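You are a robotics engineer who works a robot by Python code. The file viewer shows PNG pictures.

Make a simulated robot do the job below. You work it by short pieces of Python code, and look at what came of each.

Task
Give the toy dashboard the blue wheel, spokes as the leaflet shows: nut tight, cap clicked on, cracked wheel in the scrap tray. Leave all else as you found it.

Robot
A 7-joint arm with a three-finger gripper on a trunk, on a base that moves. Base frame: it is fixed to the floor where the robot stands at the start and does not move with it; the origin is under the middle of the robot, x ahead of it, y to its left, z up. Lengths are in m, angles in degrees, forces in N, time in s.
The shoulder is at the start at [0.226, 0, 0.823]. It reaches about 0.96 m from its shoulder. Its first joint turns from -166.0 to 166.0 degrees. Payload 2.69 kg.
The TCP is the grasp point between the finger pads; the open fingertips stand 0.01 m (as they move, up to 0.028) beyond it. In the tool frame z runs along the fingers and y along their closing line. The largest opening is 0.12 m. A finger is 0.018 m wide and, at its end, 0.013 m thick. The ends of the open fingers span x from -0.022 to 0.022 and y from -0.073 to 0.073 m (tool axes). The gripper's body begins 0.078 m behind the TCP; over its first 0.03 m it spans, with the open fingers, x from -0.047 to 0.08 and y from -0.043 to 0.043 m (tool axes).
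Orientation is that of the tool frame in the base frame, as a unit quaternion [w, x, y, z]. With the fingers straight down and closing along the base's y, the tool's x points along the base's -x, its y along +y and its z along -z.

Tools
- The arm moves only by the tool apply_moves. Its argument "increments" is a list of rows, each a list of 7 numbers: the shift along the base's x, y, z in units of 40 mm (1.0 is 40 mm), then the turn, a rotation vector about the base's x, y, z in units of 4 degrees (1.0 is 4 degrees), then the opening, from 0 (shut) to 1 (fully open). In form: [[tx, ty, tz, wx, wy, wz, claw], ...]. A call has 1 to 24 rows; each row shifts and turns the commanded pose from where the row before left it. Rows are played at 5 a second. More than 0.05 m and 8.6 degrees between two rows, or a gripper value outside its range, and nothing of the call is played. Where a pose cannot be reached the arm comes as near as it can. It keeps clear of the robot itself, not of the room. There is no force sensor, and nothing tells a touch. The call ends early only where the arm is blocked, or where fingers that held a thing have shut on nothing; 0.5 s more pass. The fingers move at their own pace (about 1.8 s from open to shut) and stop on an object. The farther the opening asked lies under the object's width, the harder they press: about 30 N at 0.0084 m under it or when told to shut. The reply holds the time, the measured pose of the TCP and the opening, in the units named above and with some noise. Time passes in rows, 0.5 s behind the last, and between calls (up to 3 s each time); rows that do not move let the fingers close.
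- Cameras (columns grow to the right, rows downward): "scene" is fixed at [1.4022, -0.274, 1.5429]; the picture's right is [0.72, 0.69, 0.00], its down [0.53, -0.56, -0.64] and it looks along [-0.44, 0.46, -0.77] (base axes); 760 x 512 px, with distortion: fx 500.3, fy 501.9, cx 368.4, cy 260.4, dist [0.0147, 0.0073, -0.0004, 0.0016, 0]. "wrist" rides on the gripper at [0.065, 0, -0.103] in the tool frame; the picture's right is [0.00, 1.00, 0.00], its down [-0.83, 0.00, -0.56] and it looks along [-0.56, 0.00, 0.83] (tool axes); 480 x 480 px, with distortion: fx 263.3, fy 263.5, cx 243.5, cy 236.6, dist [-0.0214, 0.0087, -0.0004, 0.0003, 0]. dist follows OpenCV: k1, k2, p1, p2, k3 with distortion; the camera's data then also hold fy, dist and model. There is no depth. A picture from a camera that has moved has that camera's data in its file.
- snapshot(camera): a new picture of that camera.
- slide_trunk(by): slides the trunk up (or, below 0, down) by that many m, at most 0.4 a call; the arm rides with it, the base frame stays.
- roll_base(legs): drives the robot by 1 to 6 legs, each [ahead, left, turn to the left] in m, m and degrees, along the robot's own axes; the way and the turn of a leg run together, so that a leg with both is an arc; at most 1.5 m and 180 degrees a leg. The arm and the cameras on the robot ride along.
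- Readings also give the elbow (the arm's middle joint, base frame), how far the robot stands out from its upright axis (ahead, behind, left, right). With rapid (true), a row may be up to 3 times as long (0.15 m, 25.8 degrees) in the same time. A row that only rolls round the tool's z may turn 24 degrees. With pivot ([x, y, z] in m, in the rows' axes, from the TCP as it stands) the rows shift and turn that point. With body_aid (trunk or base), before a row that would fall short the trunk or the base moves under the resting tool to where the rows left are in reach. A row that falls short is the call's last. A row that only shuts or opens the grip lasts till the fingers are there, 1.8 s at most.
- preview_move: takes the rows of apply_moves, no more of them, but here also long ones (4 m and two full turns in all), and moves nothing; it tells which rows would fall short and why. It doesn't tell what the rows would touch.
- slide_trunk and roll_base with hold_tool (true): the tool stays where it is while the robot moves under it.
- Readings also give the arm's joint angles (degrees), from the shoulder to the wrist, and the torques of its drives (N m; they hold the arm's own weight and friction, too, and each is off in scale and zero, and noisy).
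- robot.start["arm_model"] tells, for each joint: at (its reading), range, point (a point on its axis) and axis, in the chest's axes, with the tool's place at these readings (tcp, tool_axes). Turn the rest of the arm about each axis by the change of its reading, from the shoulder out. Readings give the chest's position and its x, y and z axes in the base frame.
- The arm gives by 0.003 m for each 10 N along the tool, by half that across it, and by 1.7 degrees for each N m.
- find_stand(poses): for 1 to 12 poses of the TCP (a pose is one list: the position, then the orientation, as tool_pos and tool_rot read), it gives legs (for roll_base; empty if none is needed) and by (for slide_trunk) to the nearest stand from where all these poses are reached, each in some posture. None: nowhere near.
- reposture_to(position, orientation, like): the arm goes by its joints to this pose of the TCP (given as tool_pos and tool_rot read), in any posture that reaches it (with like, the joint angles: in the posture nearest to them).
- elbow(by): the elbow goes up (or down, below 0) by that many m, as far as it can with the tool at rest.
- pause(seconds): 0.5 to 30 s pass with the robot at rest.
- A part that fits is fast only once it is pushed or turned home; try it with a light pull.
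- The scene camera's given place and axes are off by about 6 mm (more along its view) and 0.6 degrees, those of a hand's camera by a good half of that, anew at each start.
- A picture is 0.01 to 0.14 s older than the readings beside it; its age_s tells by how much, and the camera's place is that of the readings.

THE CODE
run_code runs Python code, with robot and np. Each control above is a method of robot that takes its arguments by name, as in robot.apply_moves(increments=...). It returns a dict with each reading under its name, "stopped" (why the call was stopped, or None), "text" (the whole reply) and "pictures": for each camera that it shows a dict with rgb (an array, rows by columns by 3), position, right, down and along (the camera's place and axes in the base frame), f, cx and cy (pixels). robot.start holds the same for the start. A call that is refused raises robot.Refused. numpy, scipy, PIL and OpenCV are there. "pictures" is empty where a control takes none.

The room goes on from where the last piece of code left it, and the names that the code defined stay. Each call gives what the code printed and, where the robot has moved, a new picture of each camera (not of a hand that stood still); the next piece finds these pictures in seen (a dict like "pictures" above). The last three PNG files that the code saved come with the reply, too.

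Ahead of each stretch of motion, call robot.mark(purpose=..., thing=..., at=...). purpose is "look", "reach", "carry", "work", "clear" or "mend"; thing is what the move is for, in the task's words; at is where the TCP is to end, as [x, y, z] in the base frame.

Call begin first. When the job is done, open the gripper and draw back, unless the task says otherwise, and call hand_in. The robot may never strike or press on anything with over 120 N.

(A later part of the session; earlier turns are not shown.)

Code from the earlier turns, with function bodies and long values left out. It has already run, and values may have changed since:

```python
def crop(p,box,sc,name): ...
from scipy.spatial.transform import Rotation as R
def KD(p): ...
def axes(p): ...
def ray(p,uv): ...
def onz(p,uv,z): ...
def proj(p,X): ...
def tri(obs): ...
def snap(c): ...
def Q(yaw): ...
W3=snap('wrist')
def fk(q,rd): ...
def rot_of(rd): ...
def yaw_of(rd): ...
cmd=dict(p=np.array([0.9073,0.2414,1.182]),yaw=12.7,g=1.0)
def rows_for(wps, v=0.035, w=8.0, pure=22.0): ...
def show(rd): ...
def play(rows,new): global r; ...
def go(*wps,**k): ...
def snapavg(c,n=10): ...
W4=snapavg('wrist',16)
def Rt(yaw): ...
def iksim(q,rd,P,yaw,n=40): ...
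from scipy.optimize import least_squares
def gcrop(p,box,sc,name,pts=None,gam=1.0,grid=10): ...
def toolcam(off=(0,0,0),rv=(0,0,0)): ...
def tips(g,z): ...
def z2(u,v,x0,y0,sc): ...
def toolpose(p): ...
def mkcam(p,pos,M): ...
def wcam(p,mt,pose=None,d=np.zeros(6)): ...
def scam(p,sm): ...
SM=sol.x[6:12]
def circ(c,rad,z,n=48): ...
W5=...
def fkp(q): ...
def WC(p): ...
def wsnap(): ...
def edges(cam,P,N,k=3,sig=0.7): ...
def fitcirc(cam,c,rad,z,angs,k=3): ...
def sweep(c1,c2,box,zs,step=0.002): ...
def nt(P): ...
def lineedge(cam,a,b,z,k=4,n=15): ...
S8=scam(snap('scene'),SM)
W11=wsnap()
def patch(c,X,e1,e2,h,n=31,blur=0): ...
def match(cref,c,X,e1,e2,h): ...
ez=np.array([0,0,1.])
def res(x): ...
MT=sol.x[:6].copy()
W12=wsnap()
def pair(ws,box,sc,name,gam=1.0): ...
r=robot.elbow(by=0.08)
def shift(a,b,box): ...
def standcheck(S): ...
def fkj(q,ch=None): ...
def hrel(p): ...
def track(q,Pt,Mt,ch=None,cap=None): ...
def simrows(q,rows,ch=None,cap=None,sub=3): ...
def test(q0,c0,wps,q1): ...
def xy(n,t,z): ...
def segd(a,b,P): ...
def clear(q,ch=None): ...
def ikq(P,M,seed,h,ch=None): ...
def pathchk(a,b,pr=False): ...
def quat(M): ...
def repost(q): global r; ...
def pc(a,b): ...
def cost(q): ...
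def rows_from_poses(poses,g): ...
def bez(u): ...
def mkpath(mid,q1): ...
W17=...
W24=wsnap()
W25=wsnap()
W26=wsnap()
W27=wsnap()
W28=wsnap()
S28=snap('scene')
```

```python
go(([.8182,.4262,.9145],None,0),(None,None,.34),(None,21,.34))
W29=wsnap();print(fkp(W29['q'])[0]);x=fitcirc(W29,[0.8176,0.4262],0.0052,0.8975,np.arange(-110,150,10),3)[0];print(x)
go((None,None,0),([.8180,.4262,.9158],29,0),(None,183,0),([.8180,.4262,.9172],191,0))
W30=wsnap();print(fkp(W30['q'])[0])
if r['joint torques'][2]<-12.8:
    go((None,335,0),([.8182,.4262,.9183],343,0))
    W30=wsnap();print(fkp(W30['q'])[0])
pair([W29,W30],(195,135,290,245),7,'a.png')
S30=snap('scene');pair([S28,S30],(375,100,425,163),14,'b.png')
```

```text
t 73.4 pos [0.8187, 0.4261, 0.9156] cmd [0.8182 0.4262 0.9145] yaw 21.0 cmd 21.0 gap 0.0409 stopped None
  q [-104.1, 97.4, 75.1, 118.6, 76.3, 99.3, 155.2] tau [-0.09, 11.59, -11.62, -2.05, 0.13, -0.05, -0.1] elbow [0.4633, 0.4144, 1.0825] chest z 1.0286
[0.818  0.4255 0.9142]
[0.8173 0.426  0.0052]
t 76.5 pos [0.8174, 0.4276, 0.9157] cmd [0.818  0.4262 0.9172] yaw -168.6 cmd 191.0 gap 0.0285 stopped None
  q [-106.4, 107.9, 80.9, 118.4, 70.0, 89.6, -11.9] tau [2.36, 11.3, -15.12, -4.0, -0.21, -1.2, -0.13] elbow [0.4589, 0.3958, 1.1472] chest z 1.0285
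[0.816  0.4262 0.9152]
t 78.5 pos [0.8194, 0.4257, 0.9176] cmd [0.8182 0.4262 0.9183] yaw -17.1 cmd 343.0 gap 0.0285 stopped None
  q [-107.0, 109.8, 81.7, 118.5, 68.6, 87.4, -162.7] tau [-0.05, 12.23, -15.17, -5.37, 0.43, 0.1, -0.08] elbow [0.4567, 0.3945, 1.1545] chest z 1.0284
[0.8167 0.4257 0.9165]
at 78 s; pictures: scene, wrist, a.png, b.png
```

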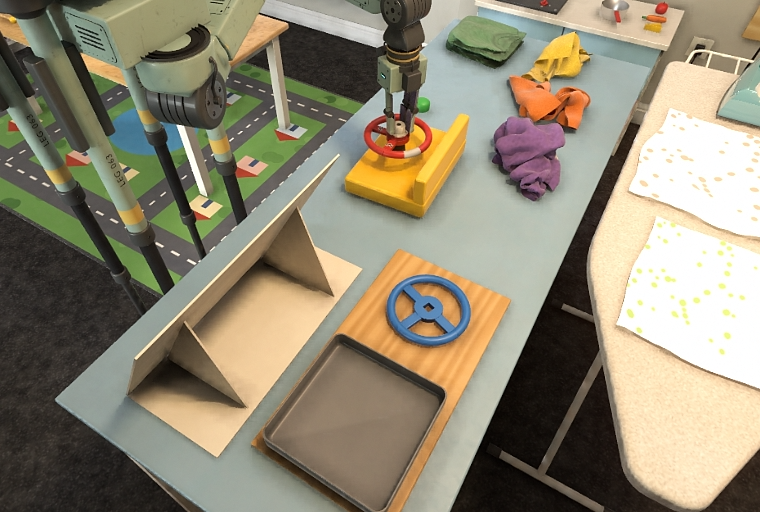

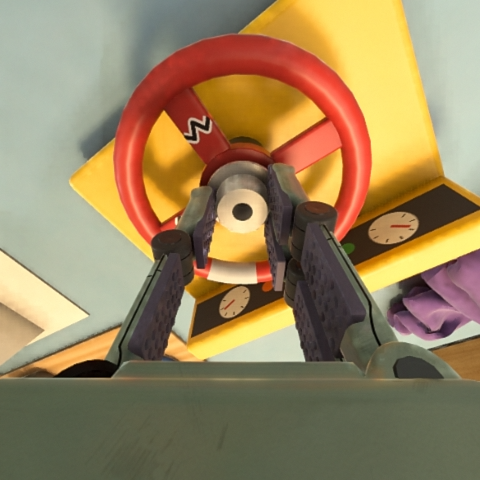

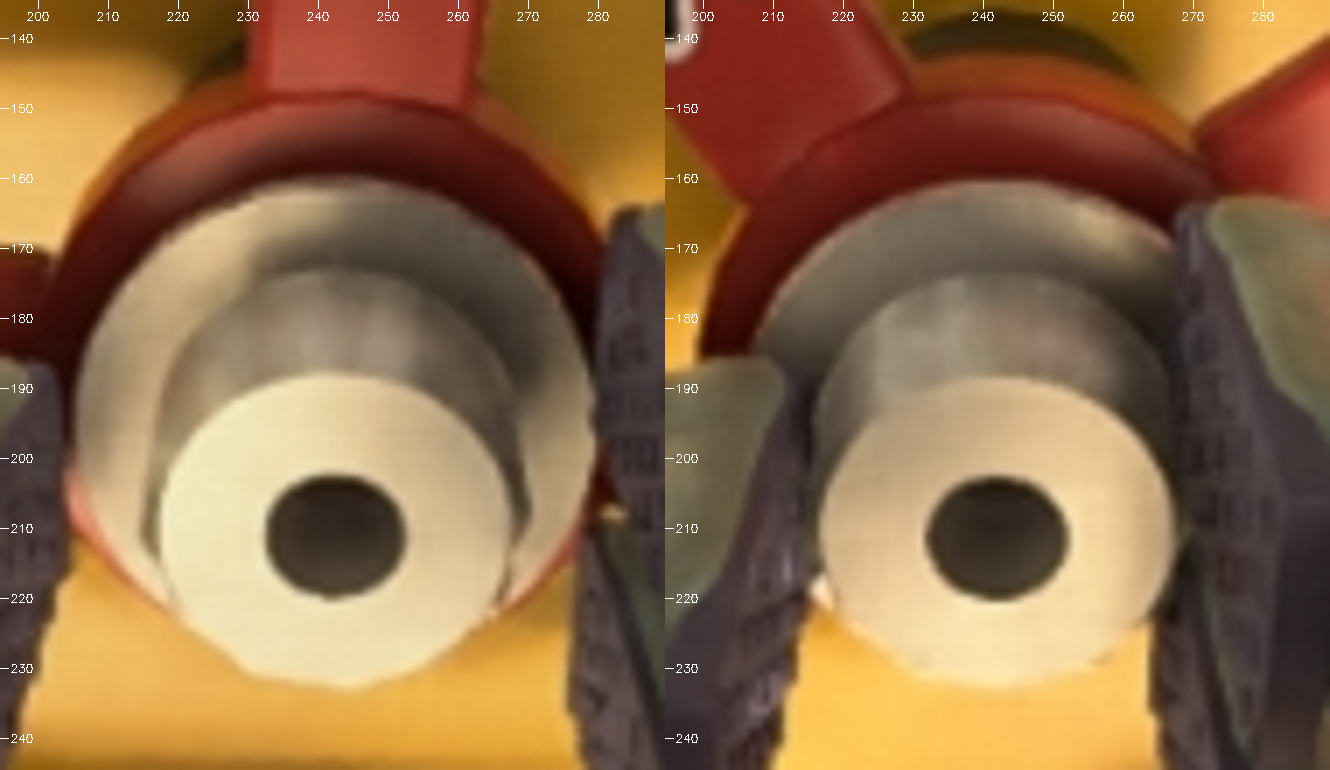

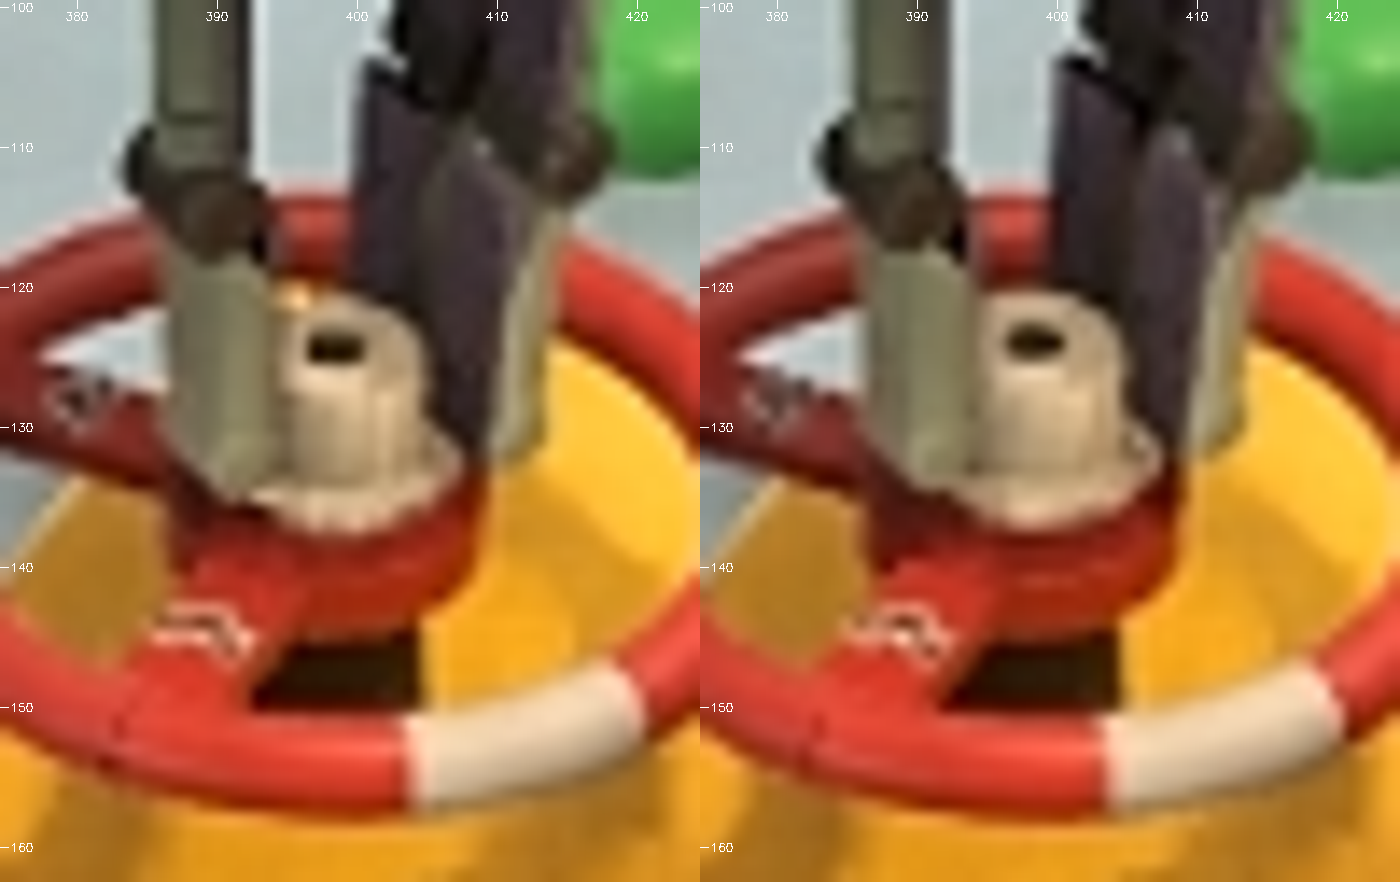

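```python
go(([.8177,.4262,.9158],None,0),(None,None,.34),(None,21,.34))
W31=wsnap();print(fkp(W31['q'])[0]);x=fitcirc(W31,[0.817,0.4262],0.0052,0.899,np.arange(-110,150,10),3)[0];print(x)
go((None,None,0),([.8173,.4262,.9168],29,0),(None,183,0),([.8173,.4262,.918],191,0))
W32=wsnap();print(fkp(W32['q'])[0])
if r['joint torques'][2]<-12.8:
    go((None,335,0),([.8175,.4262,.9192],343,0))
    W32=wsnap();print(fkp(W32['q'])[0])
pair([W31,W32],(195,135,290,245),7,'a.png')
S32=snap('scene');pair([S30,S32],(375,100,425,163),14,'b.png')
```

```text
t 82.6 pos [0.8182, 0.4262, 0.9157] cmd [0.8177 0.4262 0.9158] yaw 21.0 cmd 21.0 gap 0.0407 stopped None
  q [-104.3, 97.3, 74.8, 118.6, 76.1, 99.5, 155.4] tau [-0.78, 11.71, -11.72, -2.51, 0.14, -0.03, -0.09] elbow [0.4589, 0.4158, 1.0823] chest z 1.0283
[0.8168 0.4254 0.9157]
[0.8172 0.4259 0.0053]
t 85.7 pos [0.8187, 0.4274, 0.9168] cmd [0.8173 0.4262 0.918 ] yaw -169.1 cmd 191.0 gap 0.0284 stopped None
  q [-106.6, 108.9, 81.1, 118.4, 69.3, 88.7, -11.2] tau [-0.25, 11.15, -11.41, -3.54, 0.09, -0.22, -0.13] elbow [0.4566, 0.3958, 1.1502] chest z 1.0284
[0.8168 0.4258 0.9173]
at 86 s; pictures: scene, wrist, a.png, b.png
```

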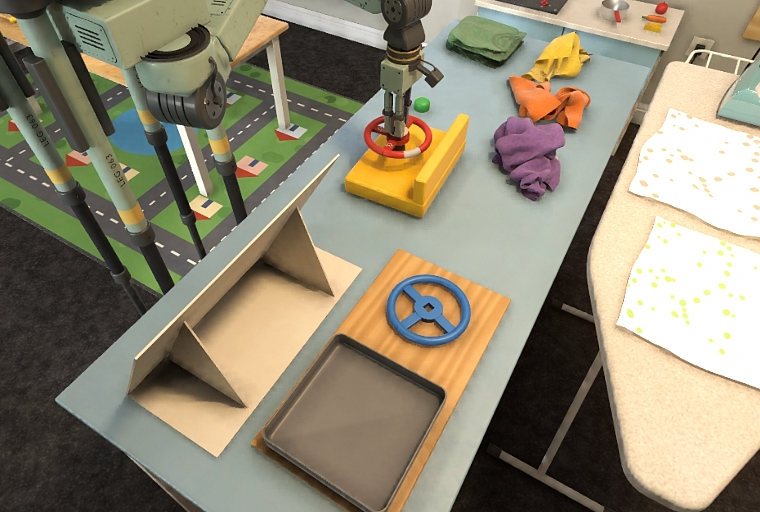

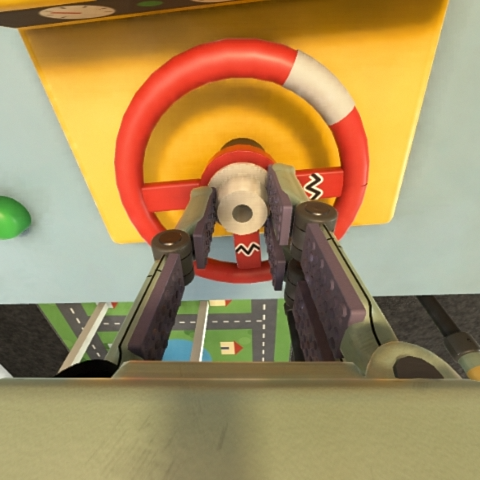

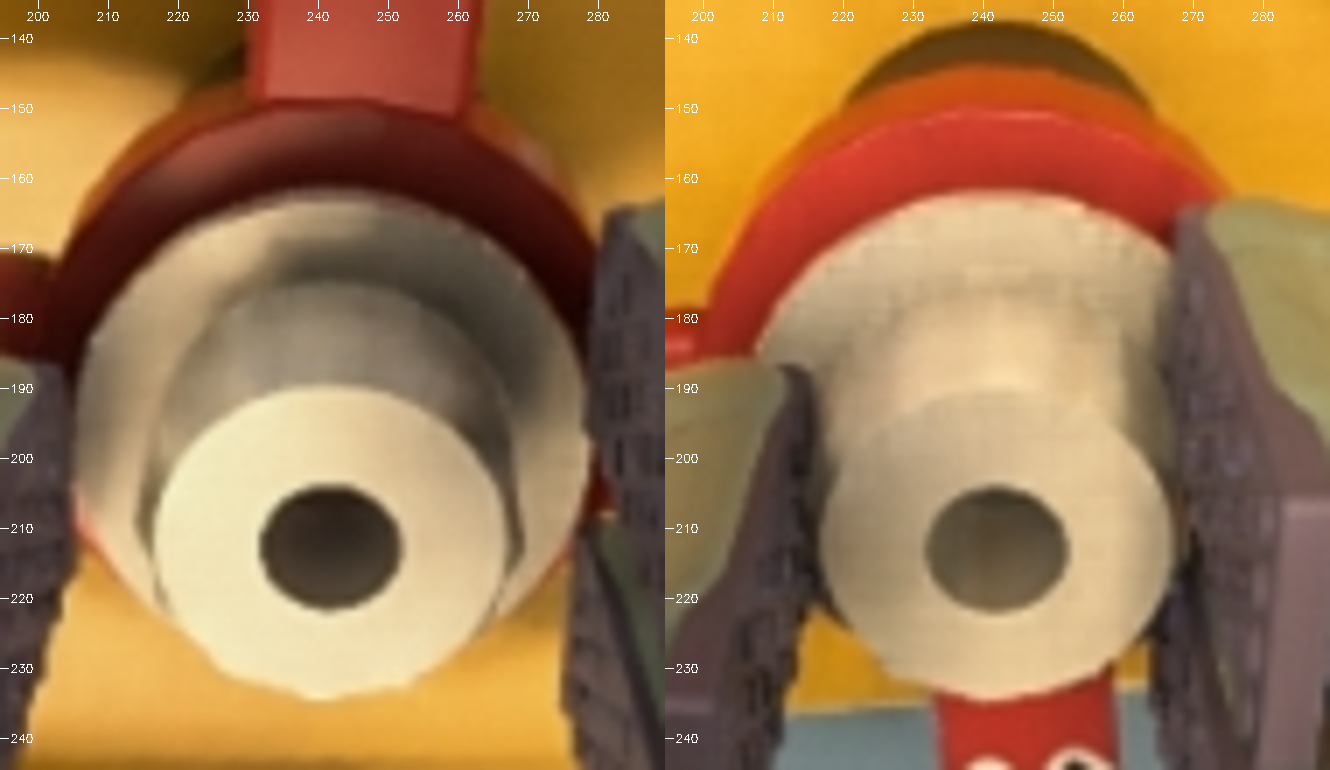

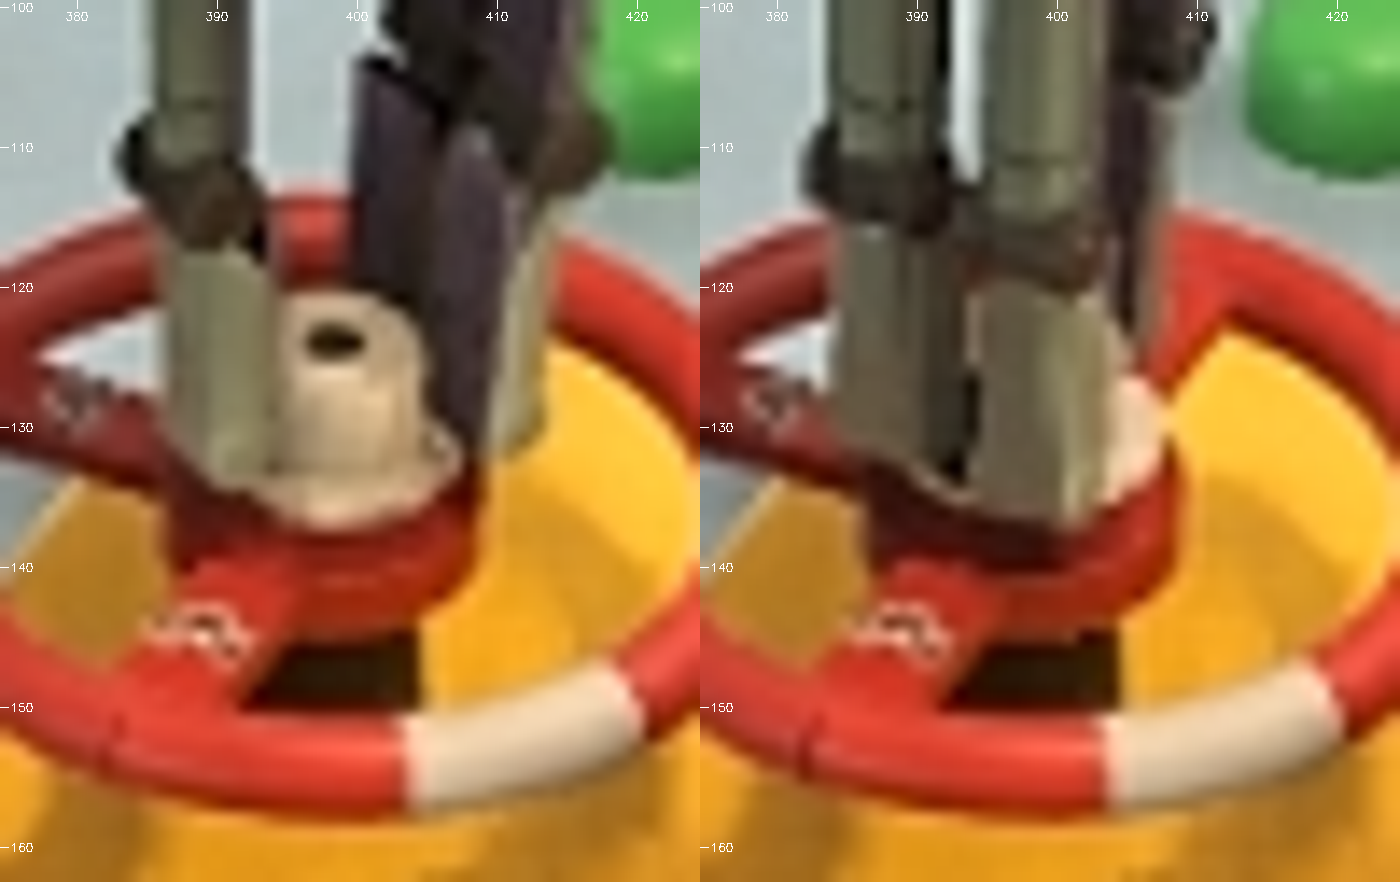

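```python
robot.mark(purpose='carry',thing='nut',at=[.665,.57,.8155])
go(([.8173,.4262,.922],191,0))
W33=wsnap();print(fkp(W33['q'])[0])
pair([W32,W33],(195,135,290,245),7,'a.png')
S33=snap('scene');pair([S32,S33],(375,100,425,163),14,'b.png')
```

```text
t 86.2 pos [0.8175, 0.4262, 0.9226] cmd [0.8173 0.4262 0.922 ] yaw -169.2 cmd 191.0 gap 0.0284 stopped None
  q [-106.7, 109.2, 80.6, 118.1, 68.8, 89.0, -10.9] tau [-0.06, 10.88, -11.64, -3.91, 0.03, -0.03, -0.05] elbow [0.4582, 0.3944, 1.1521] chest z 1.0283
[0.8167 0.4263 0.922 ]
at 86 s; pictures: scene, wrist, a.png, b.png
```

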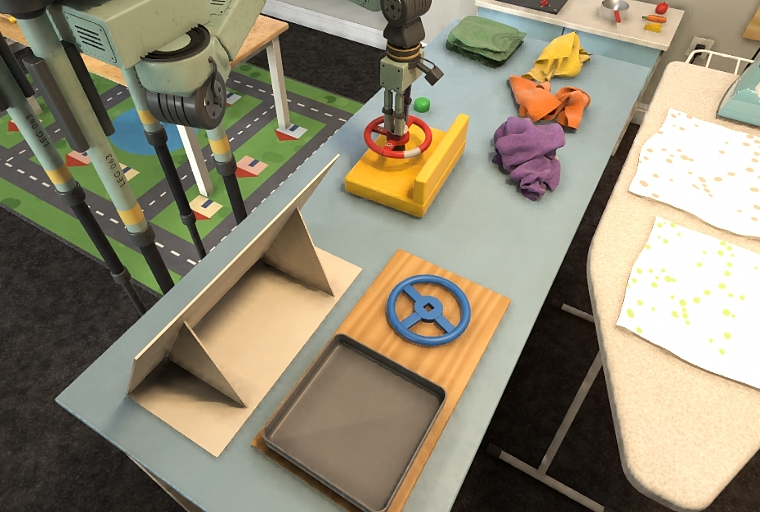

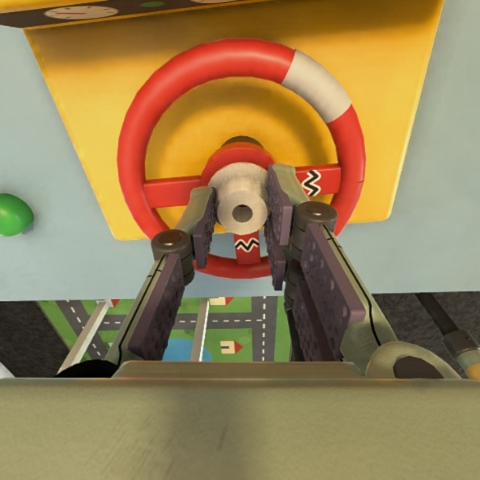

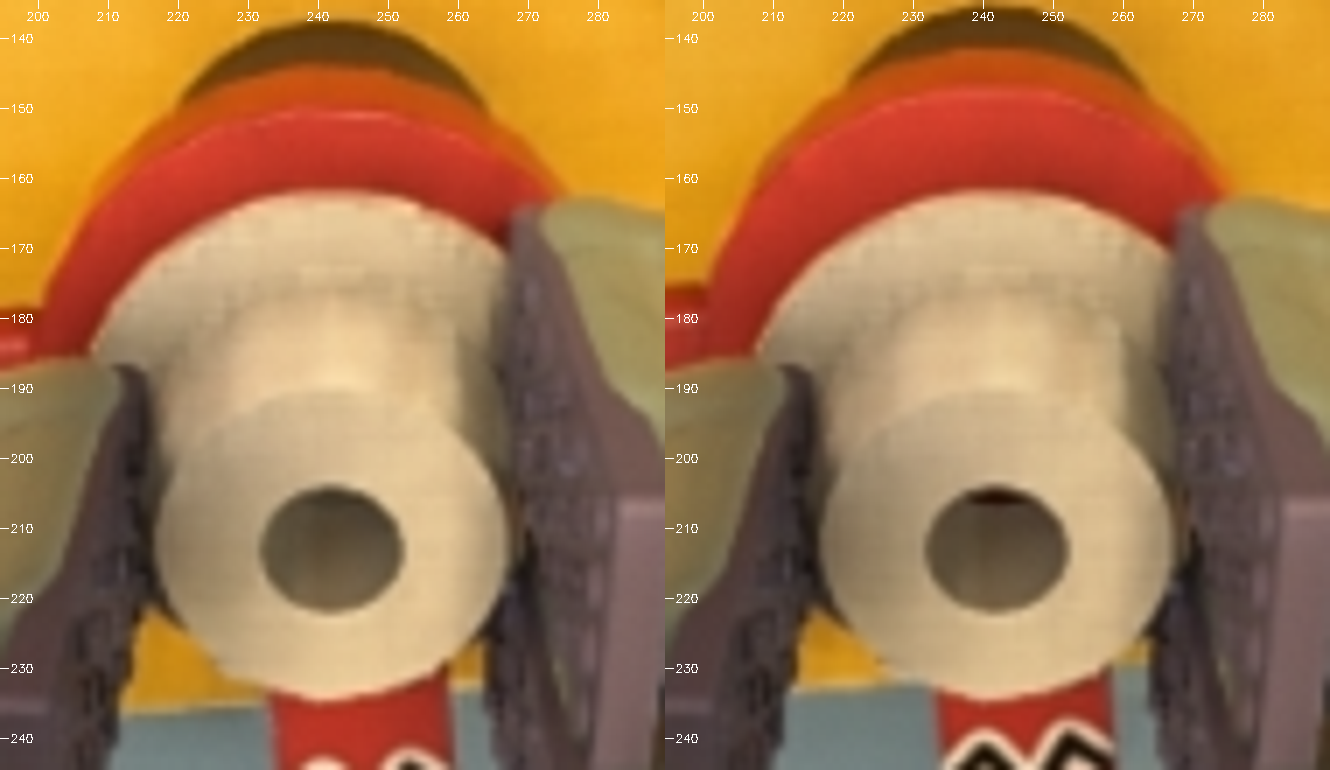

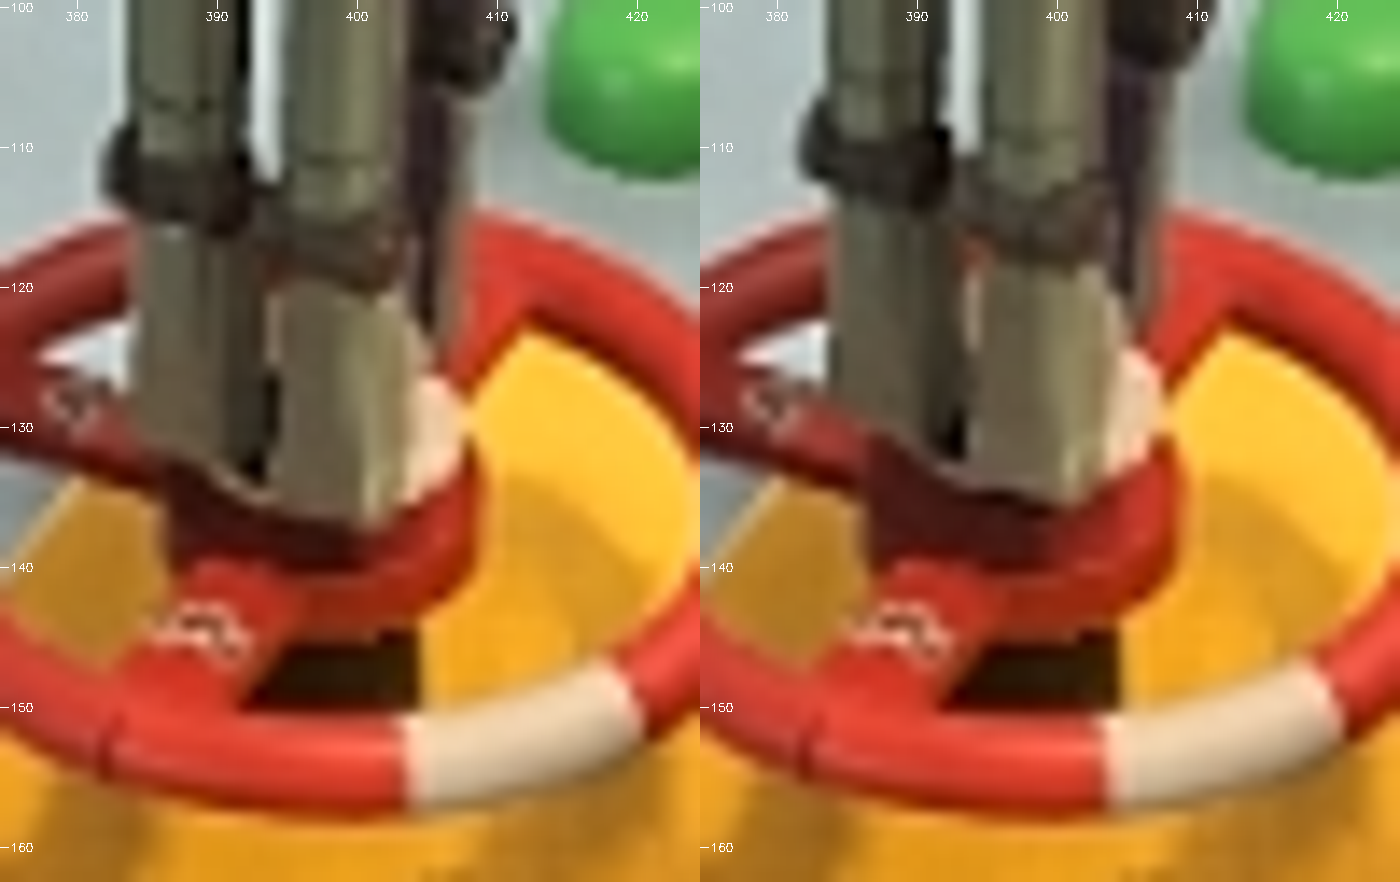

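```python
robot.mark(purpose='carry',thing='nut',at=[.665,.573,.8165])
go(([.8173,.4262,.947],191,0),([.70,.54,.93],212,0),([.668,.57,.885],222,0),([.665,.573,.824],225,0),([.665,.573,.8165],225,0,.004))
W34=wsnap();print(fkp(W34['q'])[0])
S34=scam(snap('scene'),SM);gcrop(S34,(360,105,440,165),12,'b.png')
```

```text
t 89.5 pos [0.6664, 0.574, 0.8172] cmd [0.665  0.573  0.8165] yaw -135.2 cmd 225.0 gap 0.0284 stopped None
  q [-119.8, 81.6, 79.8, 104.3, 95.9, 102.0, -15.2] tau [-0.55, 13.5, -12.87, 0.9, 0.1, -0.18, -0.09] elbow [0.3784, 0.3673, 0.9799] chest z 1.0285
[0.6659 0.5736 0.8164]
at 90 s; pictures: scene, wrist, b.png
```

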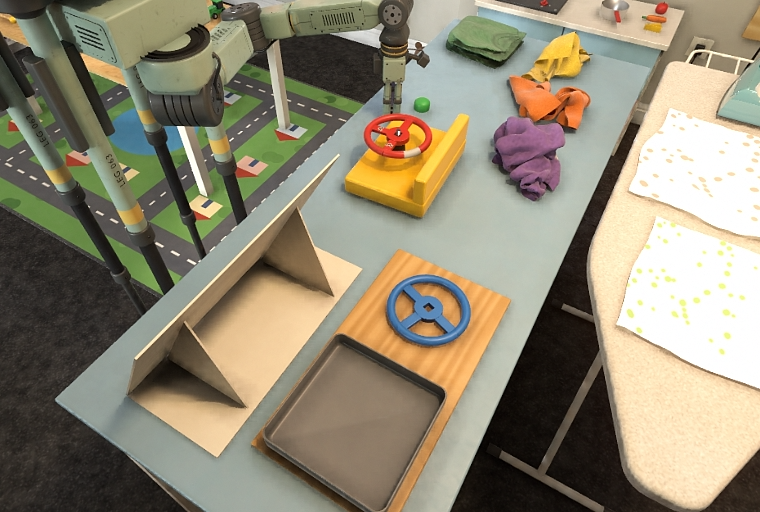

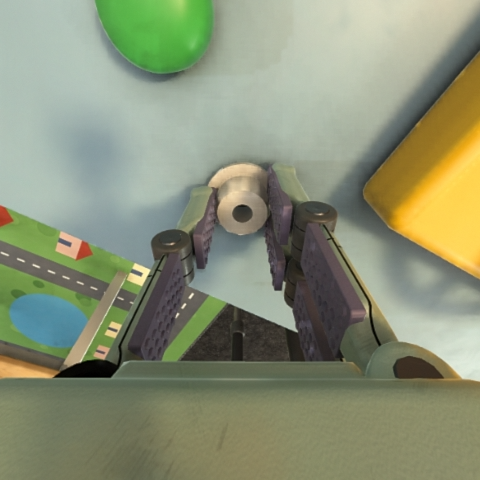

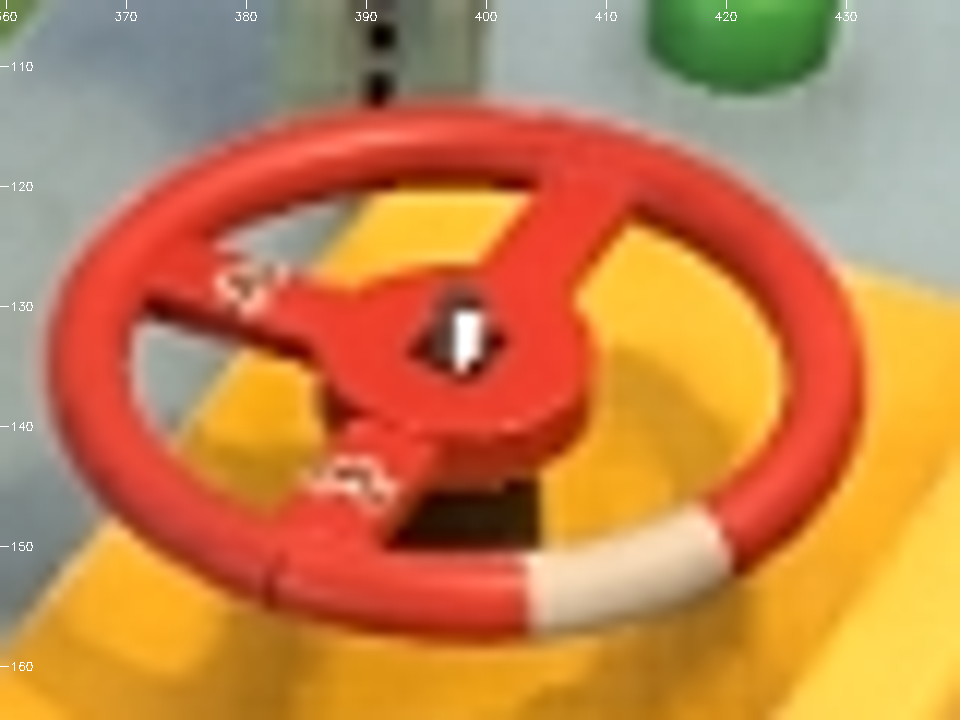

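```python
def sil(cam,c,Rr,rho,angs,side,nrm=(0,0,1)):
    nrm=np.array(nrm,float);nrm/=np.linalg.norm(nrm);e1=np.cross([0,1,0],nrm);e1/=np.linalg.norm(e1);e2=np.cross(nrm,e1)
    a=np.radians(angs);U=np.cos(a)[:,None]*e1+np.sin(a)[:,None]*e2;T=np.cross(nrm,U);C=np.array(c)+Rr*U
    V=cam['position']-C;V-=(V*T).sum(1)[:,None]*T;d=np.linalg.norm(V,axis=1)[:,None];V/=d
    N=np.cross(T,V);N*=np.sign((N*U).sum(1))[:,None]*side;N=N*np.sqrt(1-(rho/d)**2)+V*rho/d
    return C+rho*N,N
def torusfit(views,x0,free,k=4,its=2):
    x=np.array(x0,float) # cx cy cz R rho nx ny
    for it in range(its):
        obs=[]
        for cam,angs,side in views:
            P,N=sil(cam,x[:3],x[3],x[4],angs,side,(x[5],x[6],1));uv,st=edges(cam,P,N,k if it==0 else 2)
            n=proj(cam,P+N*1e-4)-proj(cam,P);obs.append((uv,n/np.linalg.norm(n,axis=1)[:,None]))
        def f(y):
            z=x.copy();z[free]=y
            return np.concatenate([((proj(cam,sil(cam,z[:3],z[3],z[4],angs,side,(z[5],z[6],1))[0])-uv)*n).sum(1) for (cam,angs,side),(uv,n) in zip(views,obs)])
        so=least_squares(f,x[free],loss='cauchy',f_scale=.6,x_scale=.001);x[free]=so.x
    return x,np.median(abs(so.fun))
A=np.arange(0,360,5)
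x,e=torusfit([(c,A,sd) for c in(W31,W32,W33) for sd in(1,-1)],[.817,.426,.871,.066,.008,0,0],[0,1,2,3,4]);print(x,e);RED=x
print(torusfit([(c,A,sd) for c in(WC(W4),WC(W5),WC(W11),W12,W17) for sd in(1,-1)],[.819,.427,.871,.066,.008,0,0],[0,1,2,3,4]))
print(torusfit([(S34,A,sd) for sd in(1,-1)],x,[0,1,3,4],2))
print('blue',torusfit([(c,A,sd) for c in(S34,wcam(W3,MT,fkp([49.5,123.2,-52.7,98.0,-47.3,115.2,-110.0]))) for sd in(1,-1)],[1.13,.167,.794,x[3],x[4],0,0],[0,1,2],2.5))
gcrop(W33,(100,20,390,300),3,'a.png',np.r_[proj(W33,sil(W33,x[:3],x[3],x[4],A,1)[0]),proj(W33,sil(W33,x[:3],x[3],x[4],A,-1)[0])])
```

```text
[0.8165 0.4259 0.872  0.0674 0.0077 0.     0.    ] 0.5772261381101537
(array([0.8188, 0.4267, 0.8723, 0.0672, 0.0076, 0.    , 0.    ]), np.float64(0.6850981083016474))
(array([0.8215, 0.4246, 0.872 , 0.067 , 0.0076, 0.    , 0.    ]), np.float64(0.10622523619941496))
blue (array([1.1298, 0.1637, 0.7933, 0.0674, 0.0077, 0.    , 0.    ]), np.float64(0.7045226508543105))
at 90 s; pictures: a.png
```

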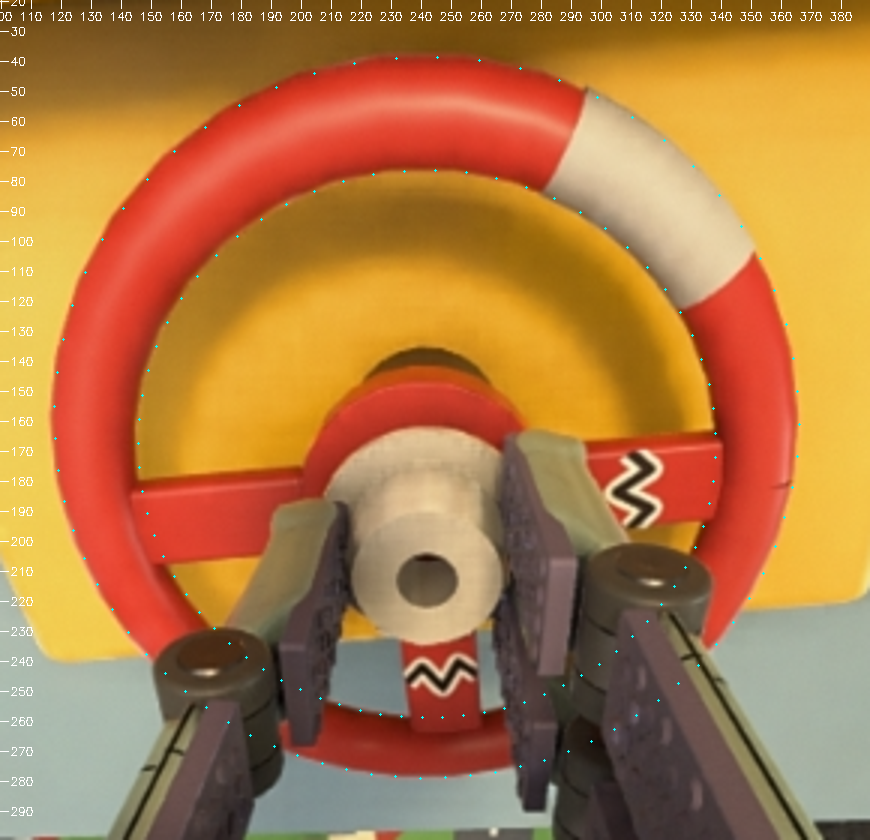

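```python
cmd['M']=Rt(cmd['yaw'])
def rows6(wps,v=0.035,w=8.0):
    p=cmd['p'].copy();M=cmd['M'];g=cmd['g'];rows=[]
    for wp in wps:
        P=p if wp[0] is None else np.array(wp[0],float);N=M if wp[1] is None else wp[1];G=g if wp[2] is None else wp[2]
        vv=wp[3] if len(wp)>3 else v;rv=np.degrees(R.from_matrix(N@M.T).as_rotvec())
        n=max(1,int(np.ceil(max(np.linalg.norm(P-p)/vv,np.linalg.norm(rv)/w)-1e-9)))
        for i in range(n): rows.append([*map(float,(P-p)/n/.04),*map(float,rv/n/4),float(g+(G-g)*(i+1)/n)])
        p,M,g=P.copy(),N,G
    return rows,dict(p=p,M=M,g=g)
def go6(*wps,**k): return play(*rows6(wps,**k))
def az(a): return np.array([np.cos(np.radians(a)),np.sin(np.radians(a)),0])
def pinch(c,a,al=15):
    d=az(a);M=R.from_rotvec(np.cross(ez,d)*np.radians(al)).as_matrix()@Rt(a+90)
    return np.array(c)+.0654*d-.021*M[:,2],M
Pg,Mg=pinch([.8168,.426,.872],151)
robot.mark(purpose='clear',thing='nut',at=[.665,.573,.85])
go6(([.665,.573,.8158],None,0),(None,None,.34))
W35=wsnap();NUT=fitcirc(W35,[.666,.5737],.0052,.799,np.arange(0,360,10),4)[0];print('nut',NUT,fkp(W35['q'])[0])
robot.mark(purpose='reach',thing='cracked wheel',at=list(map(float,Pg)))
go6(([.665,.573,.85],None,.34),([.70,.53,.925],Rt(233),.28),(Pg-.035*Mg[:,2],Mg,.225))
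W36=wsnap();print(fkp(W36['q'])[0])
x,e=torusfit([(W36,A,sd) for sd in(1,-1)],RED,[0,1,2]);print(x,e)
def box(g,z=.0277): return np.array([[xx,yy,z] for xx in(.022,.004,-.004,-.022) for yy in(g/2,g/2+.013)]+[[xx,yy,z] for xx in(.009,-.009) for yy in(-g/2,-g/2-.013)])
gcrop(W36,(190,60,450,290),4,'a.png',proj(W36,box(.027)@Mg.T+Pg))
```

```text
t 90.4 pos [0.667, 0.5742, 0.8155] cmd [0.665  0.573  0.8158] yaw -135.2 cmd 225.0 gap 0.0411 stopped None
  q [-119.6, 80.0, 78.6, 104.4, 97.2, 103.5, -15.0] tau [0.03, 13.81, -12.04, 0.75, 0.1, -0.16, -0.08] elbow [0.3792, 0.3697, 0.9721] chest z 1.0285
nut [0.6668 0.5737 0.0051] [0.6656 0.5732 0.8157]
t 92.3 pos [0.7473, 0.4645, 0.9286] cmd [0.7469 0.4647 0.9261] yaw -118.6 cmd 225.0 gap 0.027 stopped None
  q [-119.5, 89.2, 69.4, 115.8, 71.3, 97.9, -48.5] tau [-0.46, 11.42, -11.25, -1.9, -0.18, -0.52, -0.04] elbow [0.377, 0.3715, 1.0333] chest z 1.0273
[0.7459 0.4648 0.9285]
[0.816  0.4264 0.8737 0.0674 0.0077 0.     0.    ] 0.28011020674512754
at 92 s; pictures: scene, wrist, a.png
```

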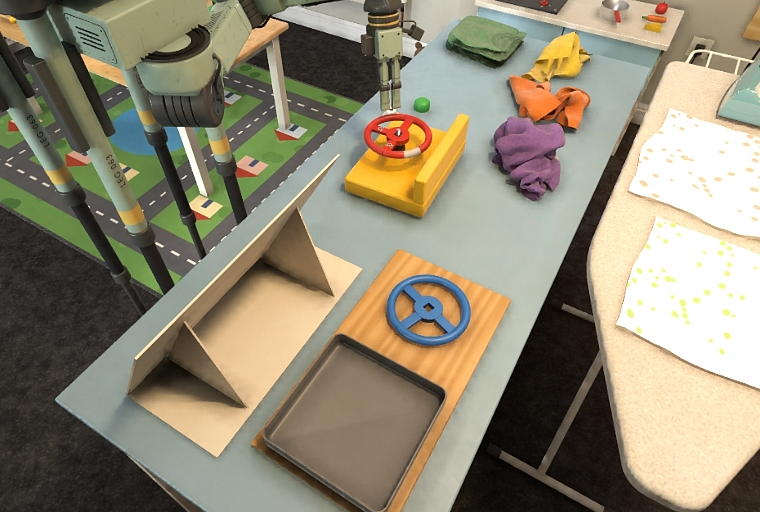

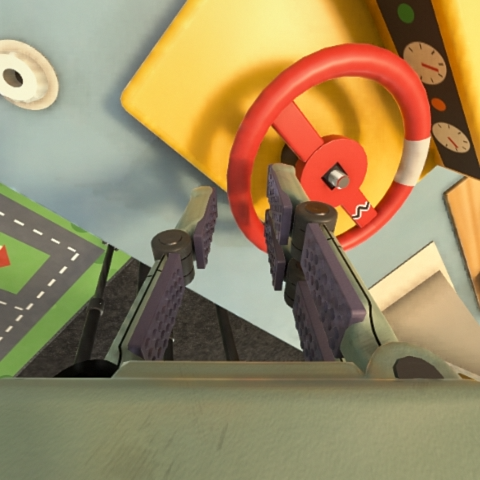

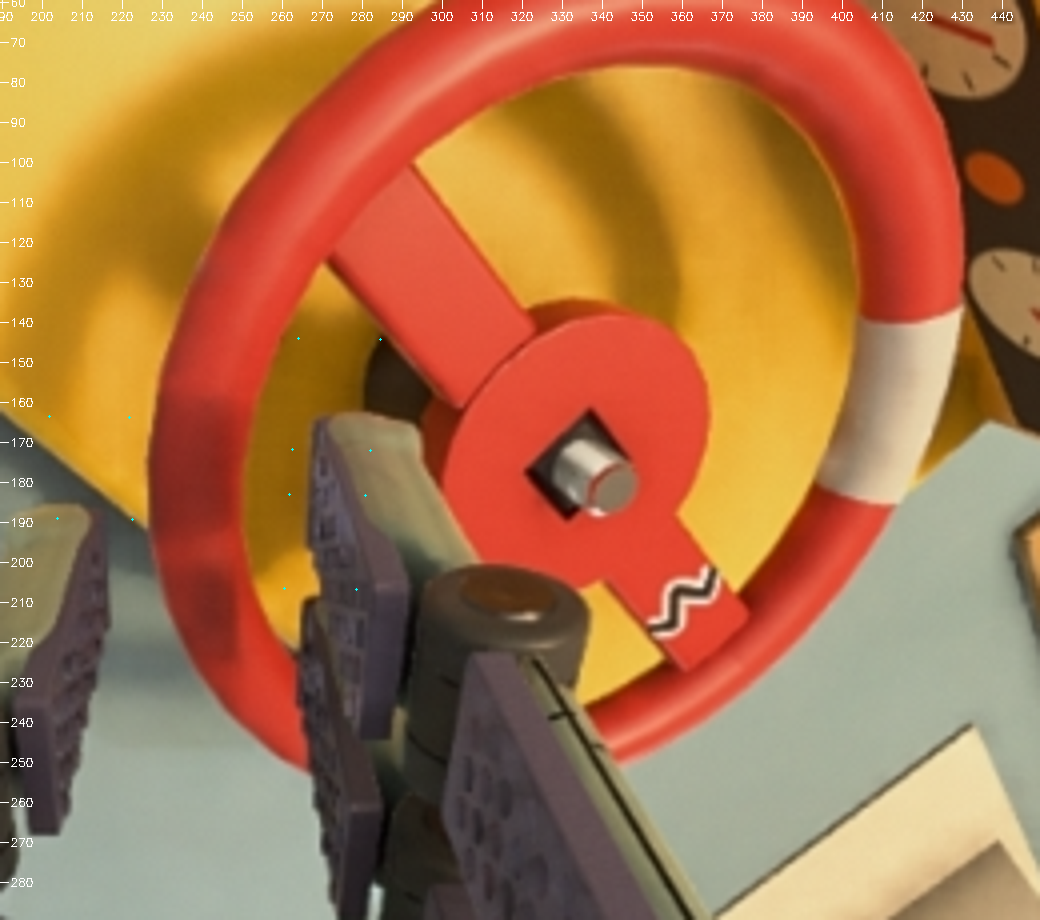

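```python
Pg,Mg=pinch([.8165,.4262,.872],151)
go6((Pg,Mg,.225,.012))
W37=wsnap();print(fkp(W37['q'])[0])
go6((None,None,0))
W38=wsnap()
robot.mark(purpose='carry',thing='cracked wheel',at=list(map(float,Pg+[0,0,.015])))
go6((Pg+[0,0,.015],None,0,.005))
W39=wsnap();print(fkp(W39['q'])[0])
for W in(W37,W38,W39):
    print(torusfit([(W,A,sd) for sd in(1,-1)],RED+np.r_[0,0,.015*(W is W39),0,0,0,0],[0,1,2,5,6],5))
gcrop(snap('scene'),(335,70,475,225),6,'c.png')
```

```text
t 93.4 pos [0.7558, 0.4603, 0.8913] cmd [0.7545 0.4605 0.8923] yaw -118.9 cmd 225.0 gap 0.027 stopped None
  q [-119.5, 86.6, 73.4, 117.9, 75.0, 95.1, -48.9] tau [-0.74, 11.26, -12.04, -0.94, -0.1, -0.55, -0.16] elbow [0.375, 0.3734, 1.0127] chest z 1.0273
[0.7548 0.4602 0.8924]
t 94.1 pos [0.7558, 0.4603, 0.8913] cmd [0.7545 0.4605 0.8923] yaw -118.8 cmd 225.0 gap 0.0197 stopped None
  q [-119.5, 86.6, 73.4, 117.9, 75.0, 95.1, -48.9] tau [-0.1, 11.46, -11.77, -1.37, -0.14, -0.41, -0.07] elbow [0.3781, 0.3735, 1.0161] chest z 1.0273
t 95.1 pos [0.7565, 0.4603, 0.9047] cmd [0.7545 0.4605 0.9073] yaw -118.9 cmd 225.0 gap 0.0189 stopped None
  q [-119.0, 87.9, 72.0, 117.2, 73.4, 96.0, -49.2] tau [-1.45, 12.3, -13.33, -2.72, 0.15, 0.03, -0.13] elbow [0.3805, 0.3709, 1.0243] chest z 1.0273
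[0.755  0.4601 0.9064]
(array([ 0.8163,  0.4259,  0.8731,  0.0674,  0.0077, -0.0002, -0.0053]), np.float64(0.30877034609907633))
(array([ 0.8164,  0.4263,  0.8732,  0.0674,  0.0077, -0.0001, -0.0073]), np.float64(0.3815719280684403))
(array([0.8163, 0.4265, 0.887 , 0.0674, 0.0077, 0.0561, 0.0168]), np.float64(0.7378752829210069))
at 95 s; pictures: scene, wrist, c.png
```

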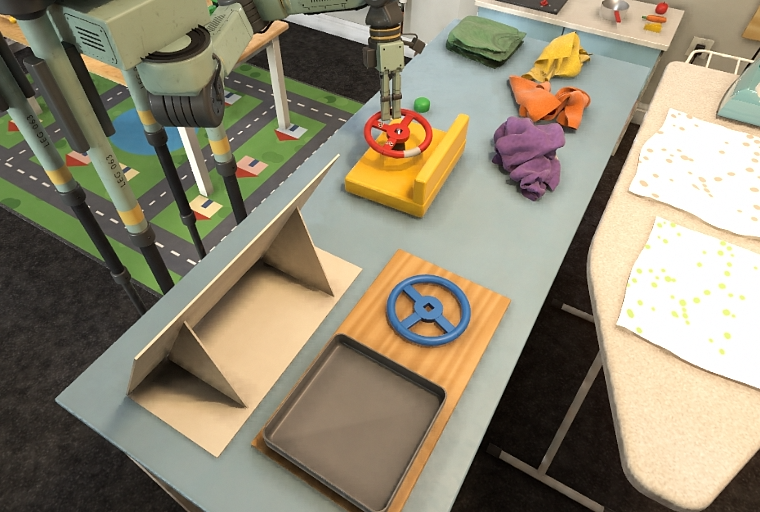

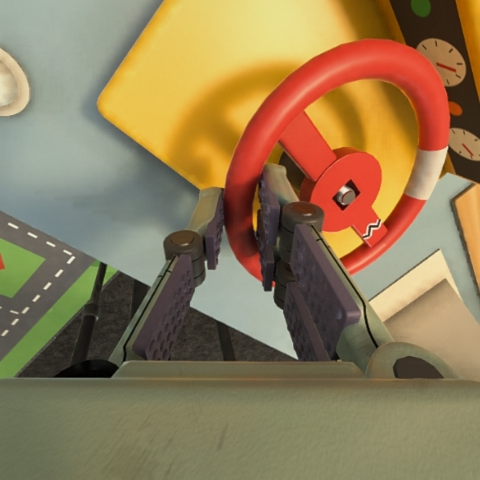

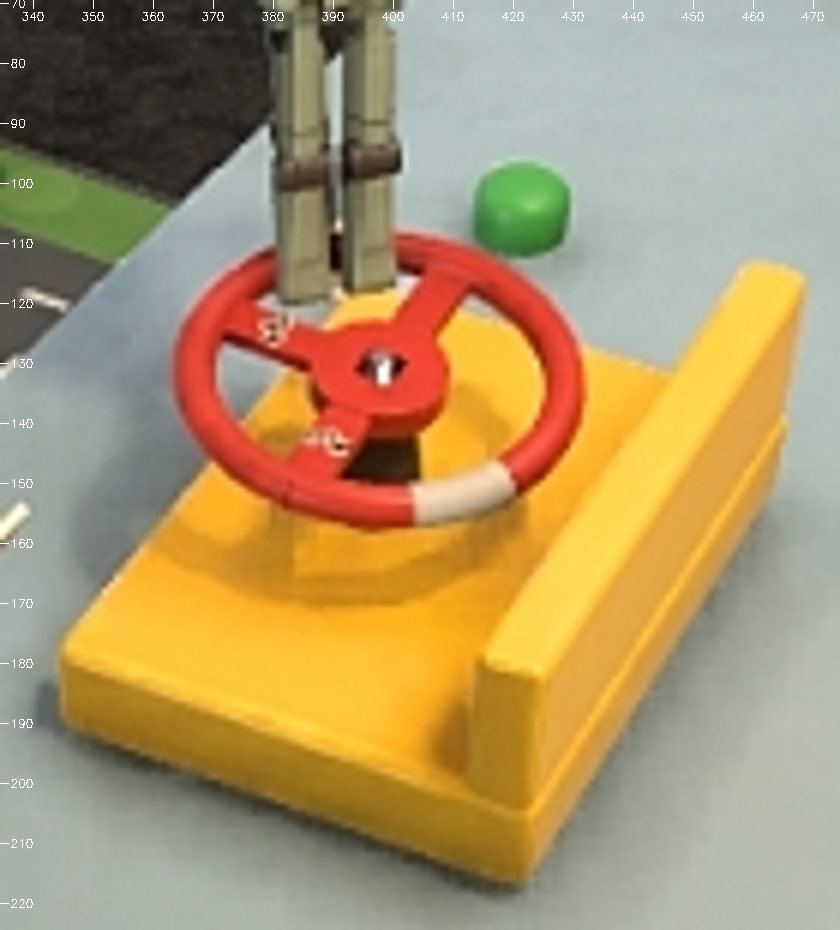

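```python
best=[]
for tl in(.08,.12,.16,.2):
    x0=RED+np.r_[0,0,.015-.067*tl,0,0,-tl*az(151)[:2]]
    best.append(torusfit([(W39,A,sd) for sd in(1,-1)],x0,[0,1,2,5,6],4,3));print(best[-1])
x=min(best,key=lambda a:a[1])[0]
gcrop(W39,(200,20,470,300),3,'a.png',np.concatenate([proj(W39,sil(W39,x[:3],x[3],x[4],A,sd,(x[5],x[6],1))[0]) for sd in(1,-1)]))
pair([W38,W39],(295,140,405,250),6,'b.png')
S39=snap('scene')
for b in[(405,195,435,225),(340,170,362,198),(445,106,478,135)]:
    try: print(shift(S34,S39,b))
    except Exception: print('x')
```

```text
(array([ 0.816 ,  0.4263,  0.8812,  0.0674,  0.0077,  0.092 , -0.0557]), np.float64(0.370515560052091))
(array([ 0.816 ,  0.4263,  0.8812,  0.0674,  0.0077,  0.0922, -0.0557]), np.float64(0.36966473016956025))
(array([ 0.8159,  0.4264,  0.8799,  0.0674,  0.0077,  0.0956, -0.0832]), np.float64(0.40031723275042075))
(array([ 0.8152,  0.4262,  0.8757,  0.0674,  0.0077,  0.1515, -0.1112]), np.float64(0.765155250658608))
(array([-0.03, -0.01], dtype=float32), 1.0)
(array([-0.09,  0.05], dtype=float32), 0.995)
x
at 95 s; pictures: a.png, b.png
```

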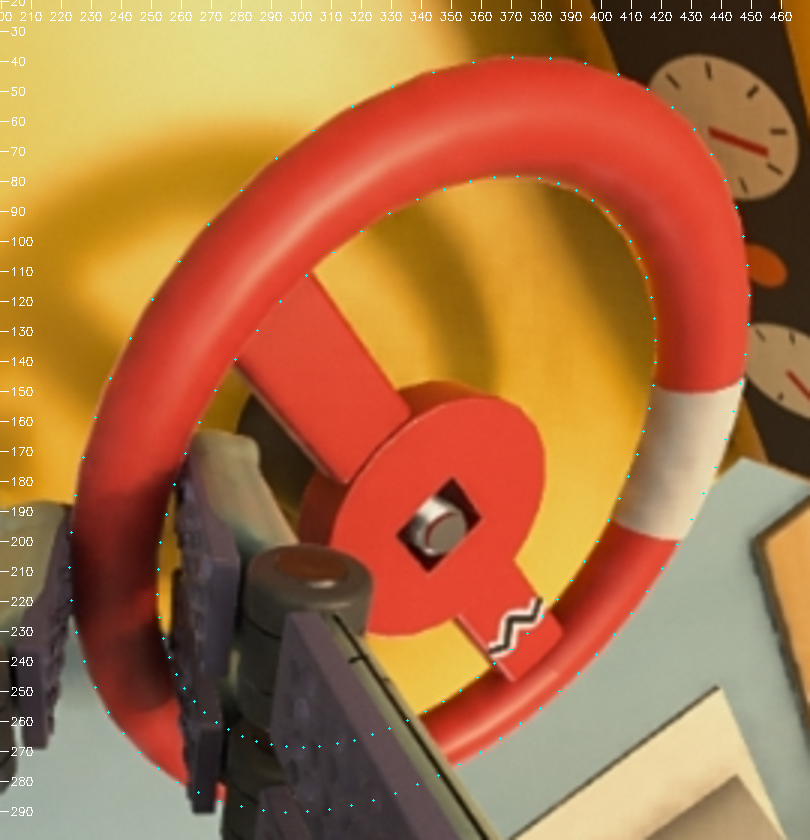

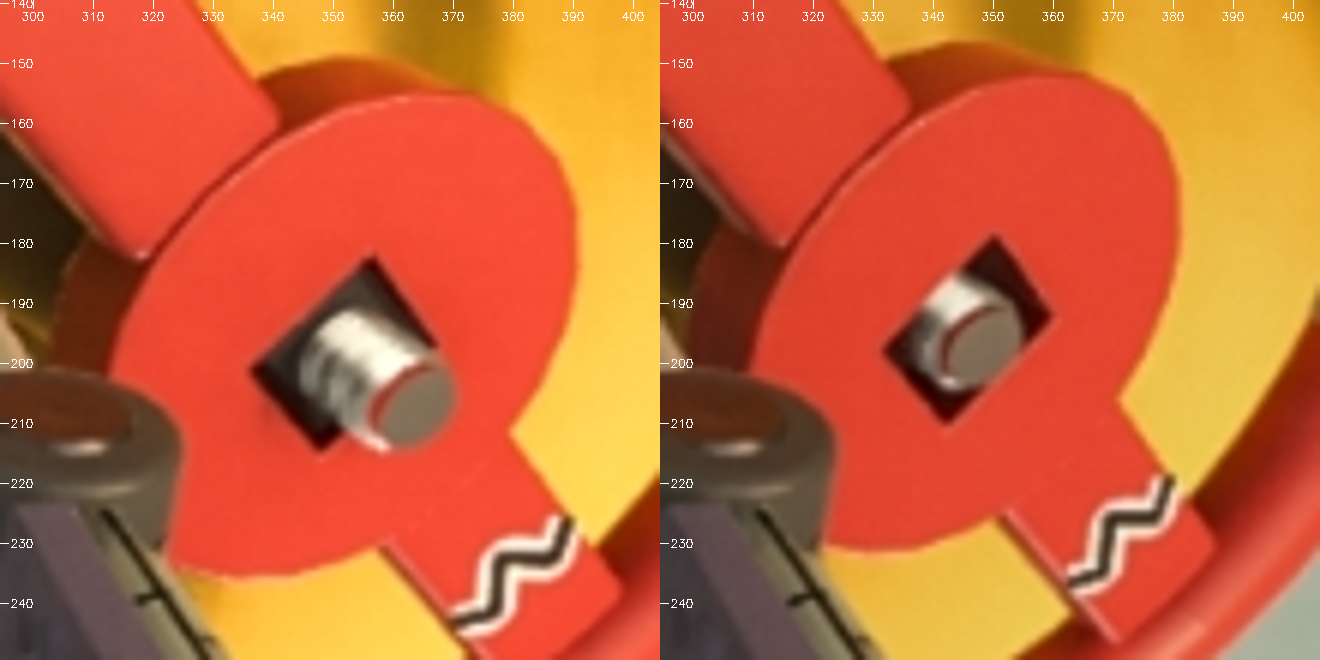

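```python
c0=x[:3].copy();Rl=R.from_rotvec(np.cross(ez,az(151))*np.radians(5)).as_matrix()
P1=c0+Rl@(cmd['p']-c0)+[0,0,.003];M1=Rl@cmd['M']
robot.mark(purpose='carry',thing='cracked wheel',at=list(map(float,P1+[0,0,.012])))
go6((P1,M1,0,.003),(P1+[0,0,.012],M1,0,.005))
W40=wsnap();print(fkp(W40['q'])[0])
def bestfit(W,c,tilts=(0,.06,.12),a=151):
    b=[torusfit([(W,A,sd) for sd in(1,-1)],np.r_[c[0],c[1],c[2]-.067*tl,.0674,.0077,-tl*az(a)[:2]],[0,1,2,5,6],4,3) for tl in tilts]
    return min(b,key=lambda a:a[1])
x,e=bestfit(W40,c0+[0,0,.015]);print(x,e)
gcrop(snap('scene'),(335,70,475,225),6,'c.png')
```

```text
t 96.6 pos [0.7521, 0.4628, 0.9177] cmd [0.7528 0.4615 0.9161] yaw -118.9 cmd 225.0 gap 0.0189 stopped None
  q [-119.4, 82.6, 67.8, 115.9, 72.7, 98.7, -48.0] tau [-0.22, 12.01, -12.02, -1.07, -0.33, -0.63, -0.11] elbow [0.3784, 0.3692, 0.995] chest z 1.0274
[0.752  0.4619 0.9164]
[ 0.8149  0.4272  0.8972  0.0674  0.0077  0.0162 -0.0164] 0.49245370641680786
at 97 s; pictures: scene, wrist, c.png
```

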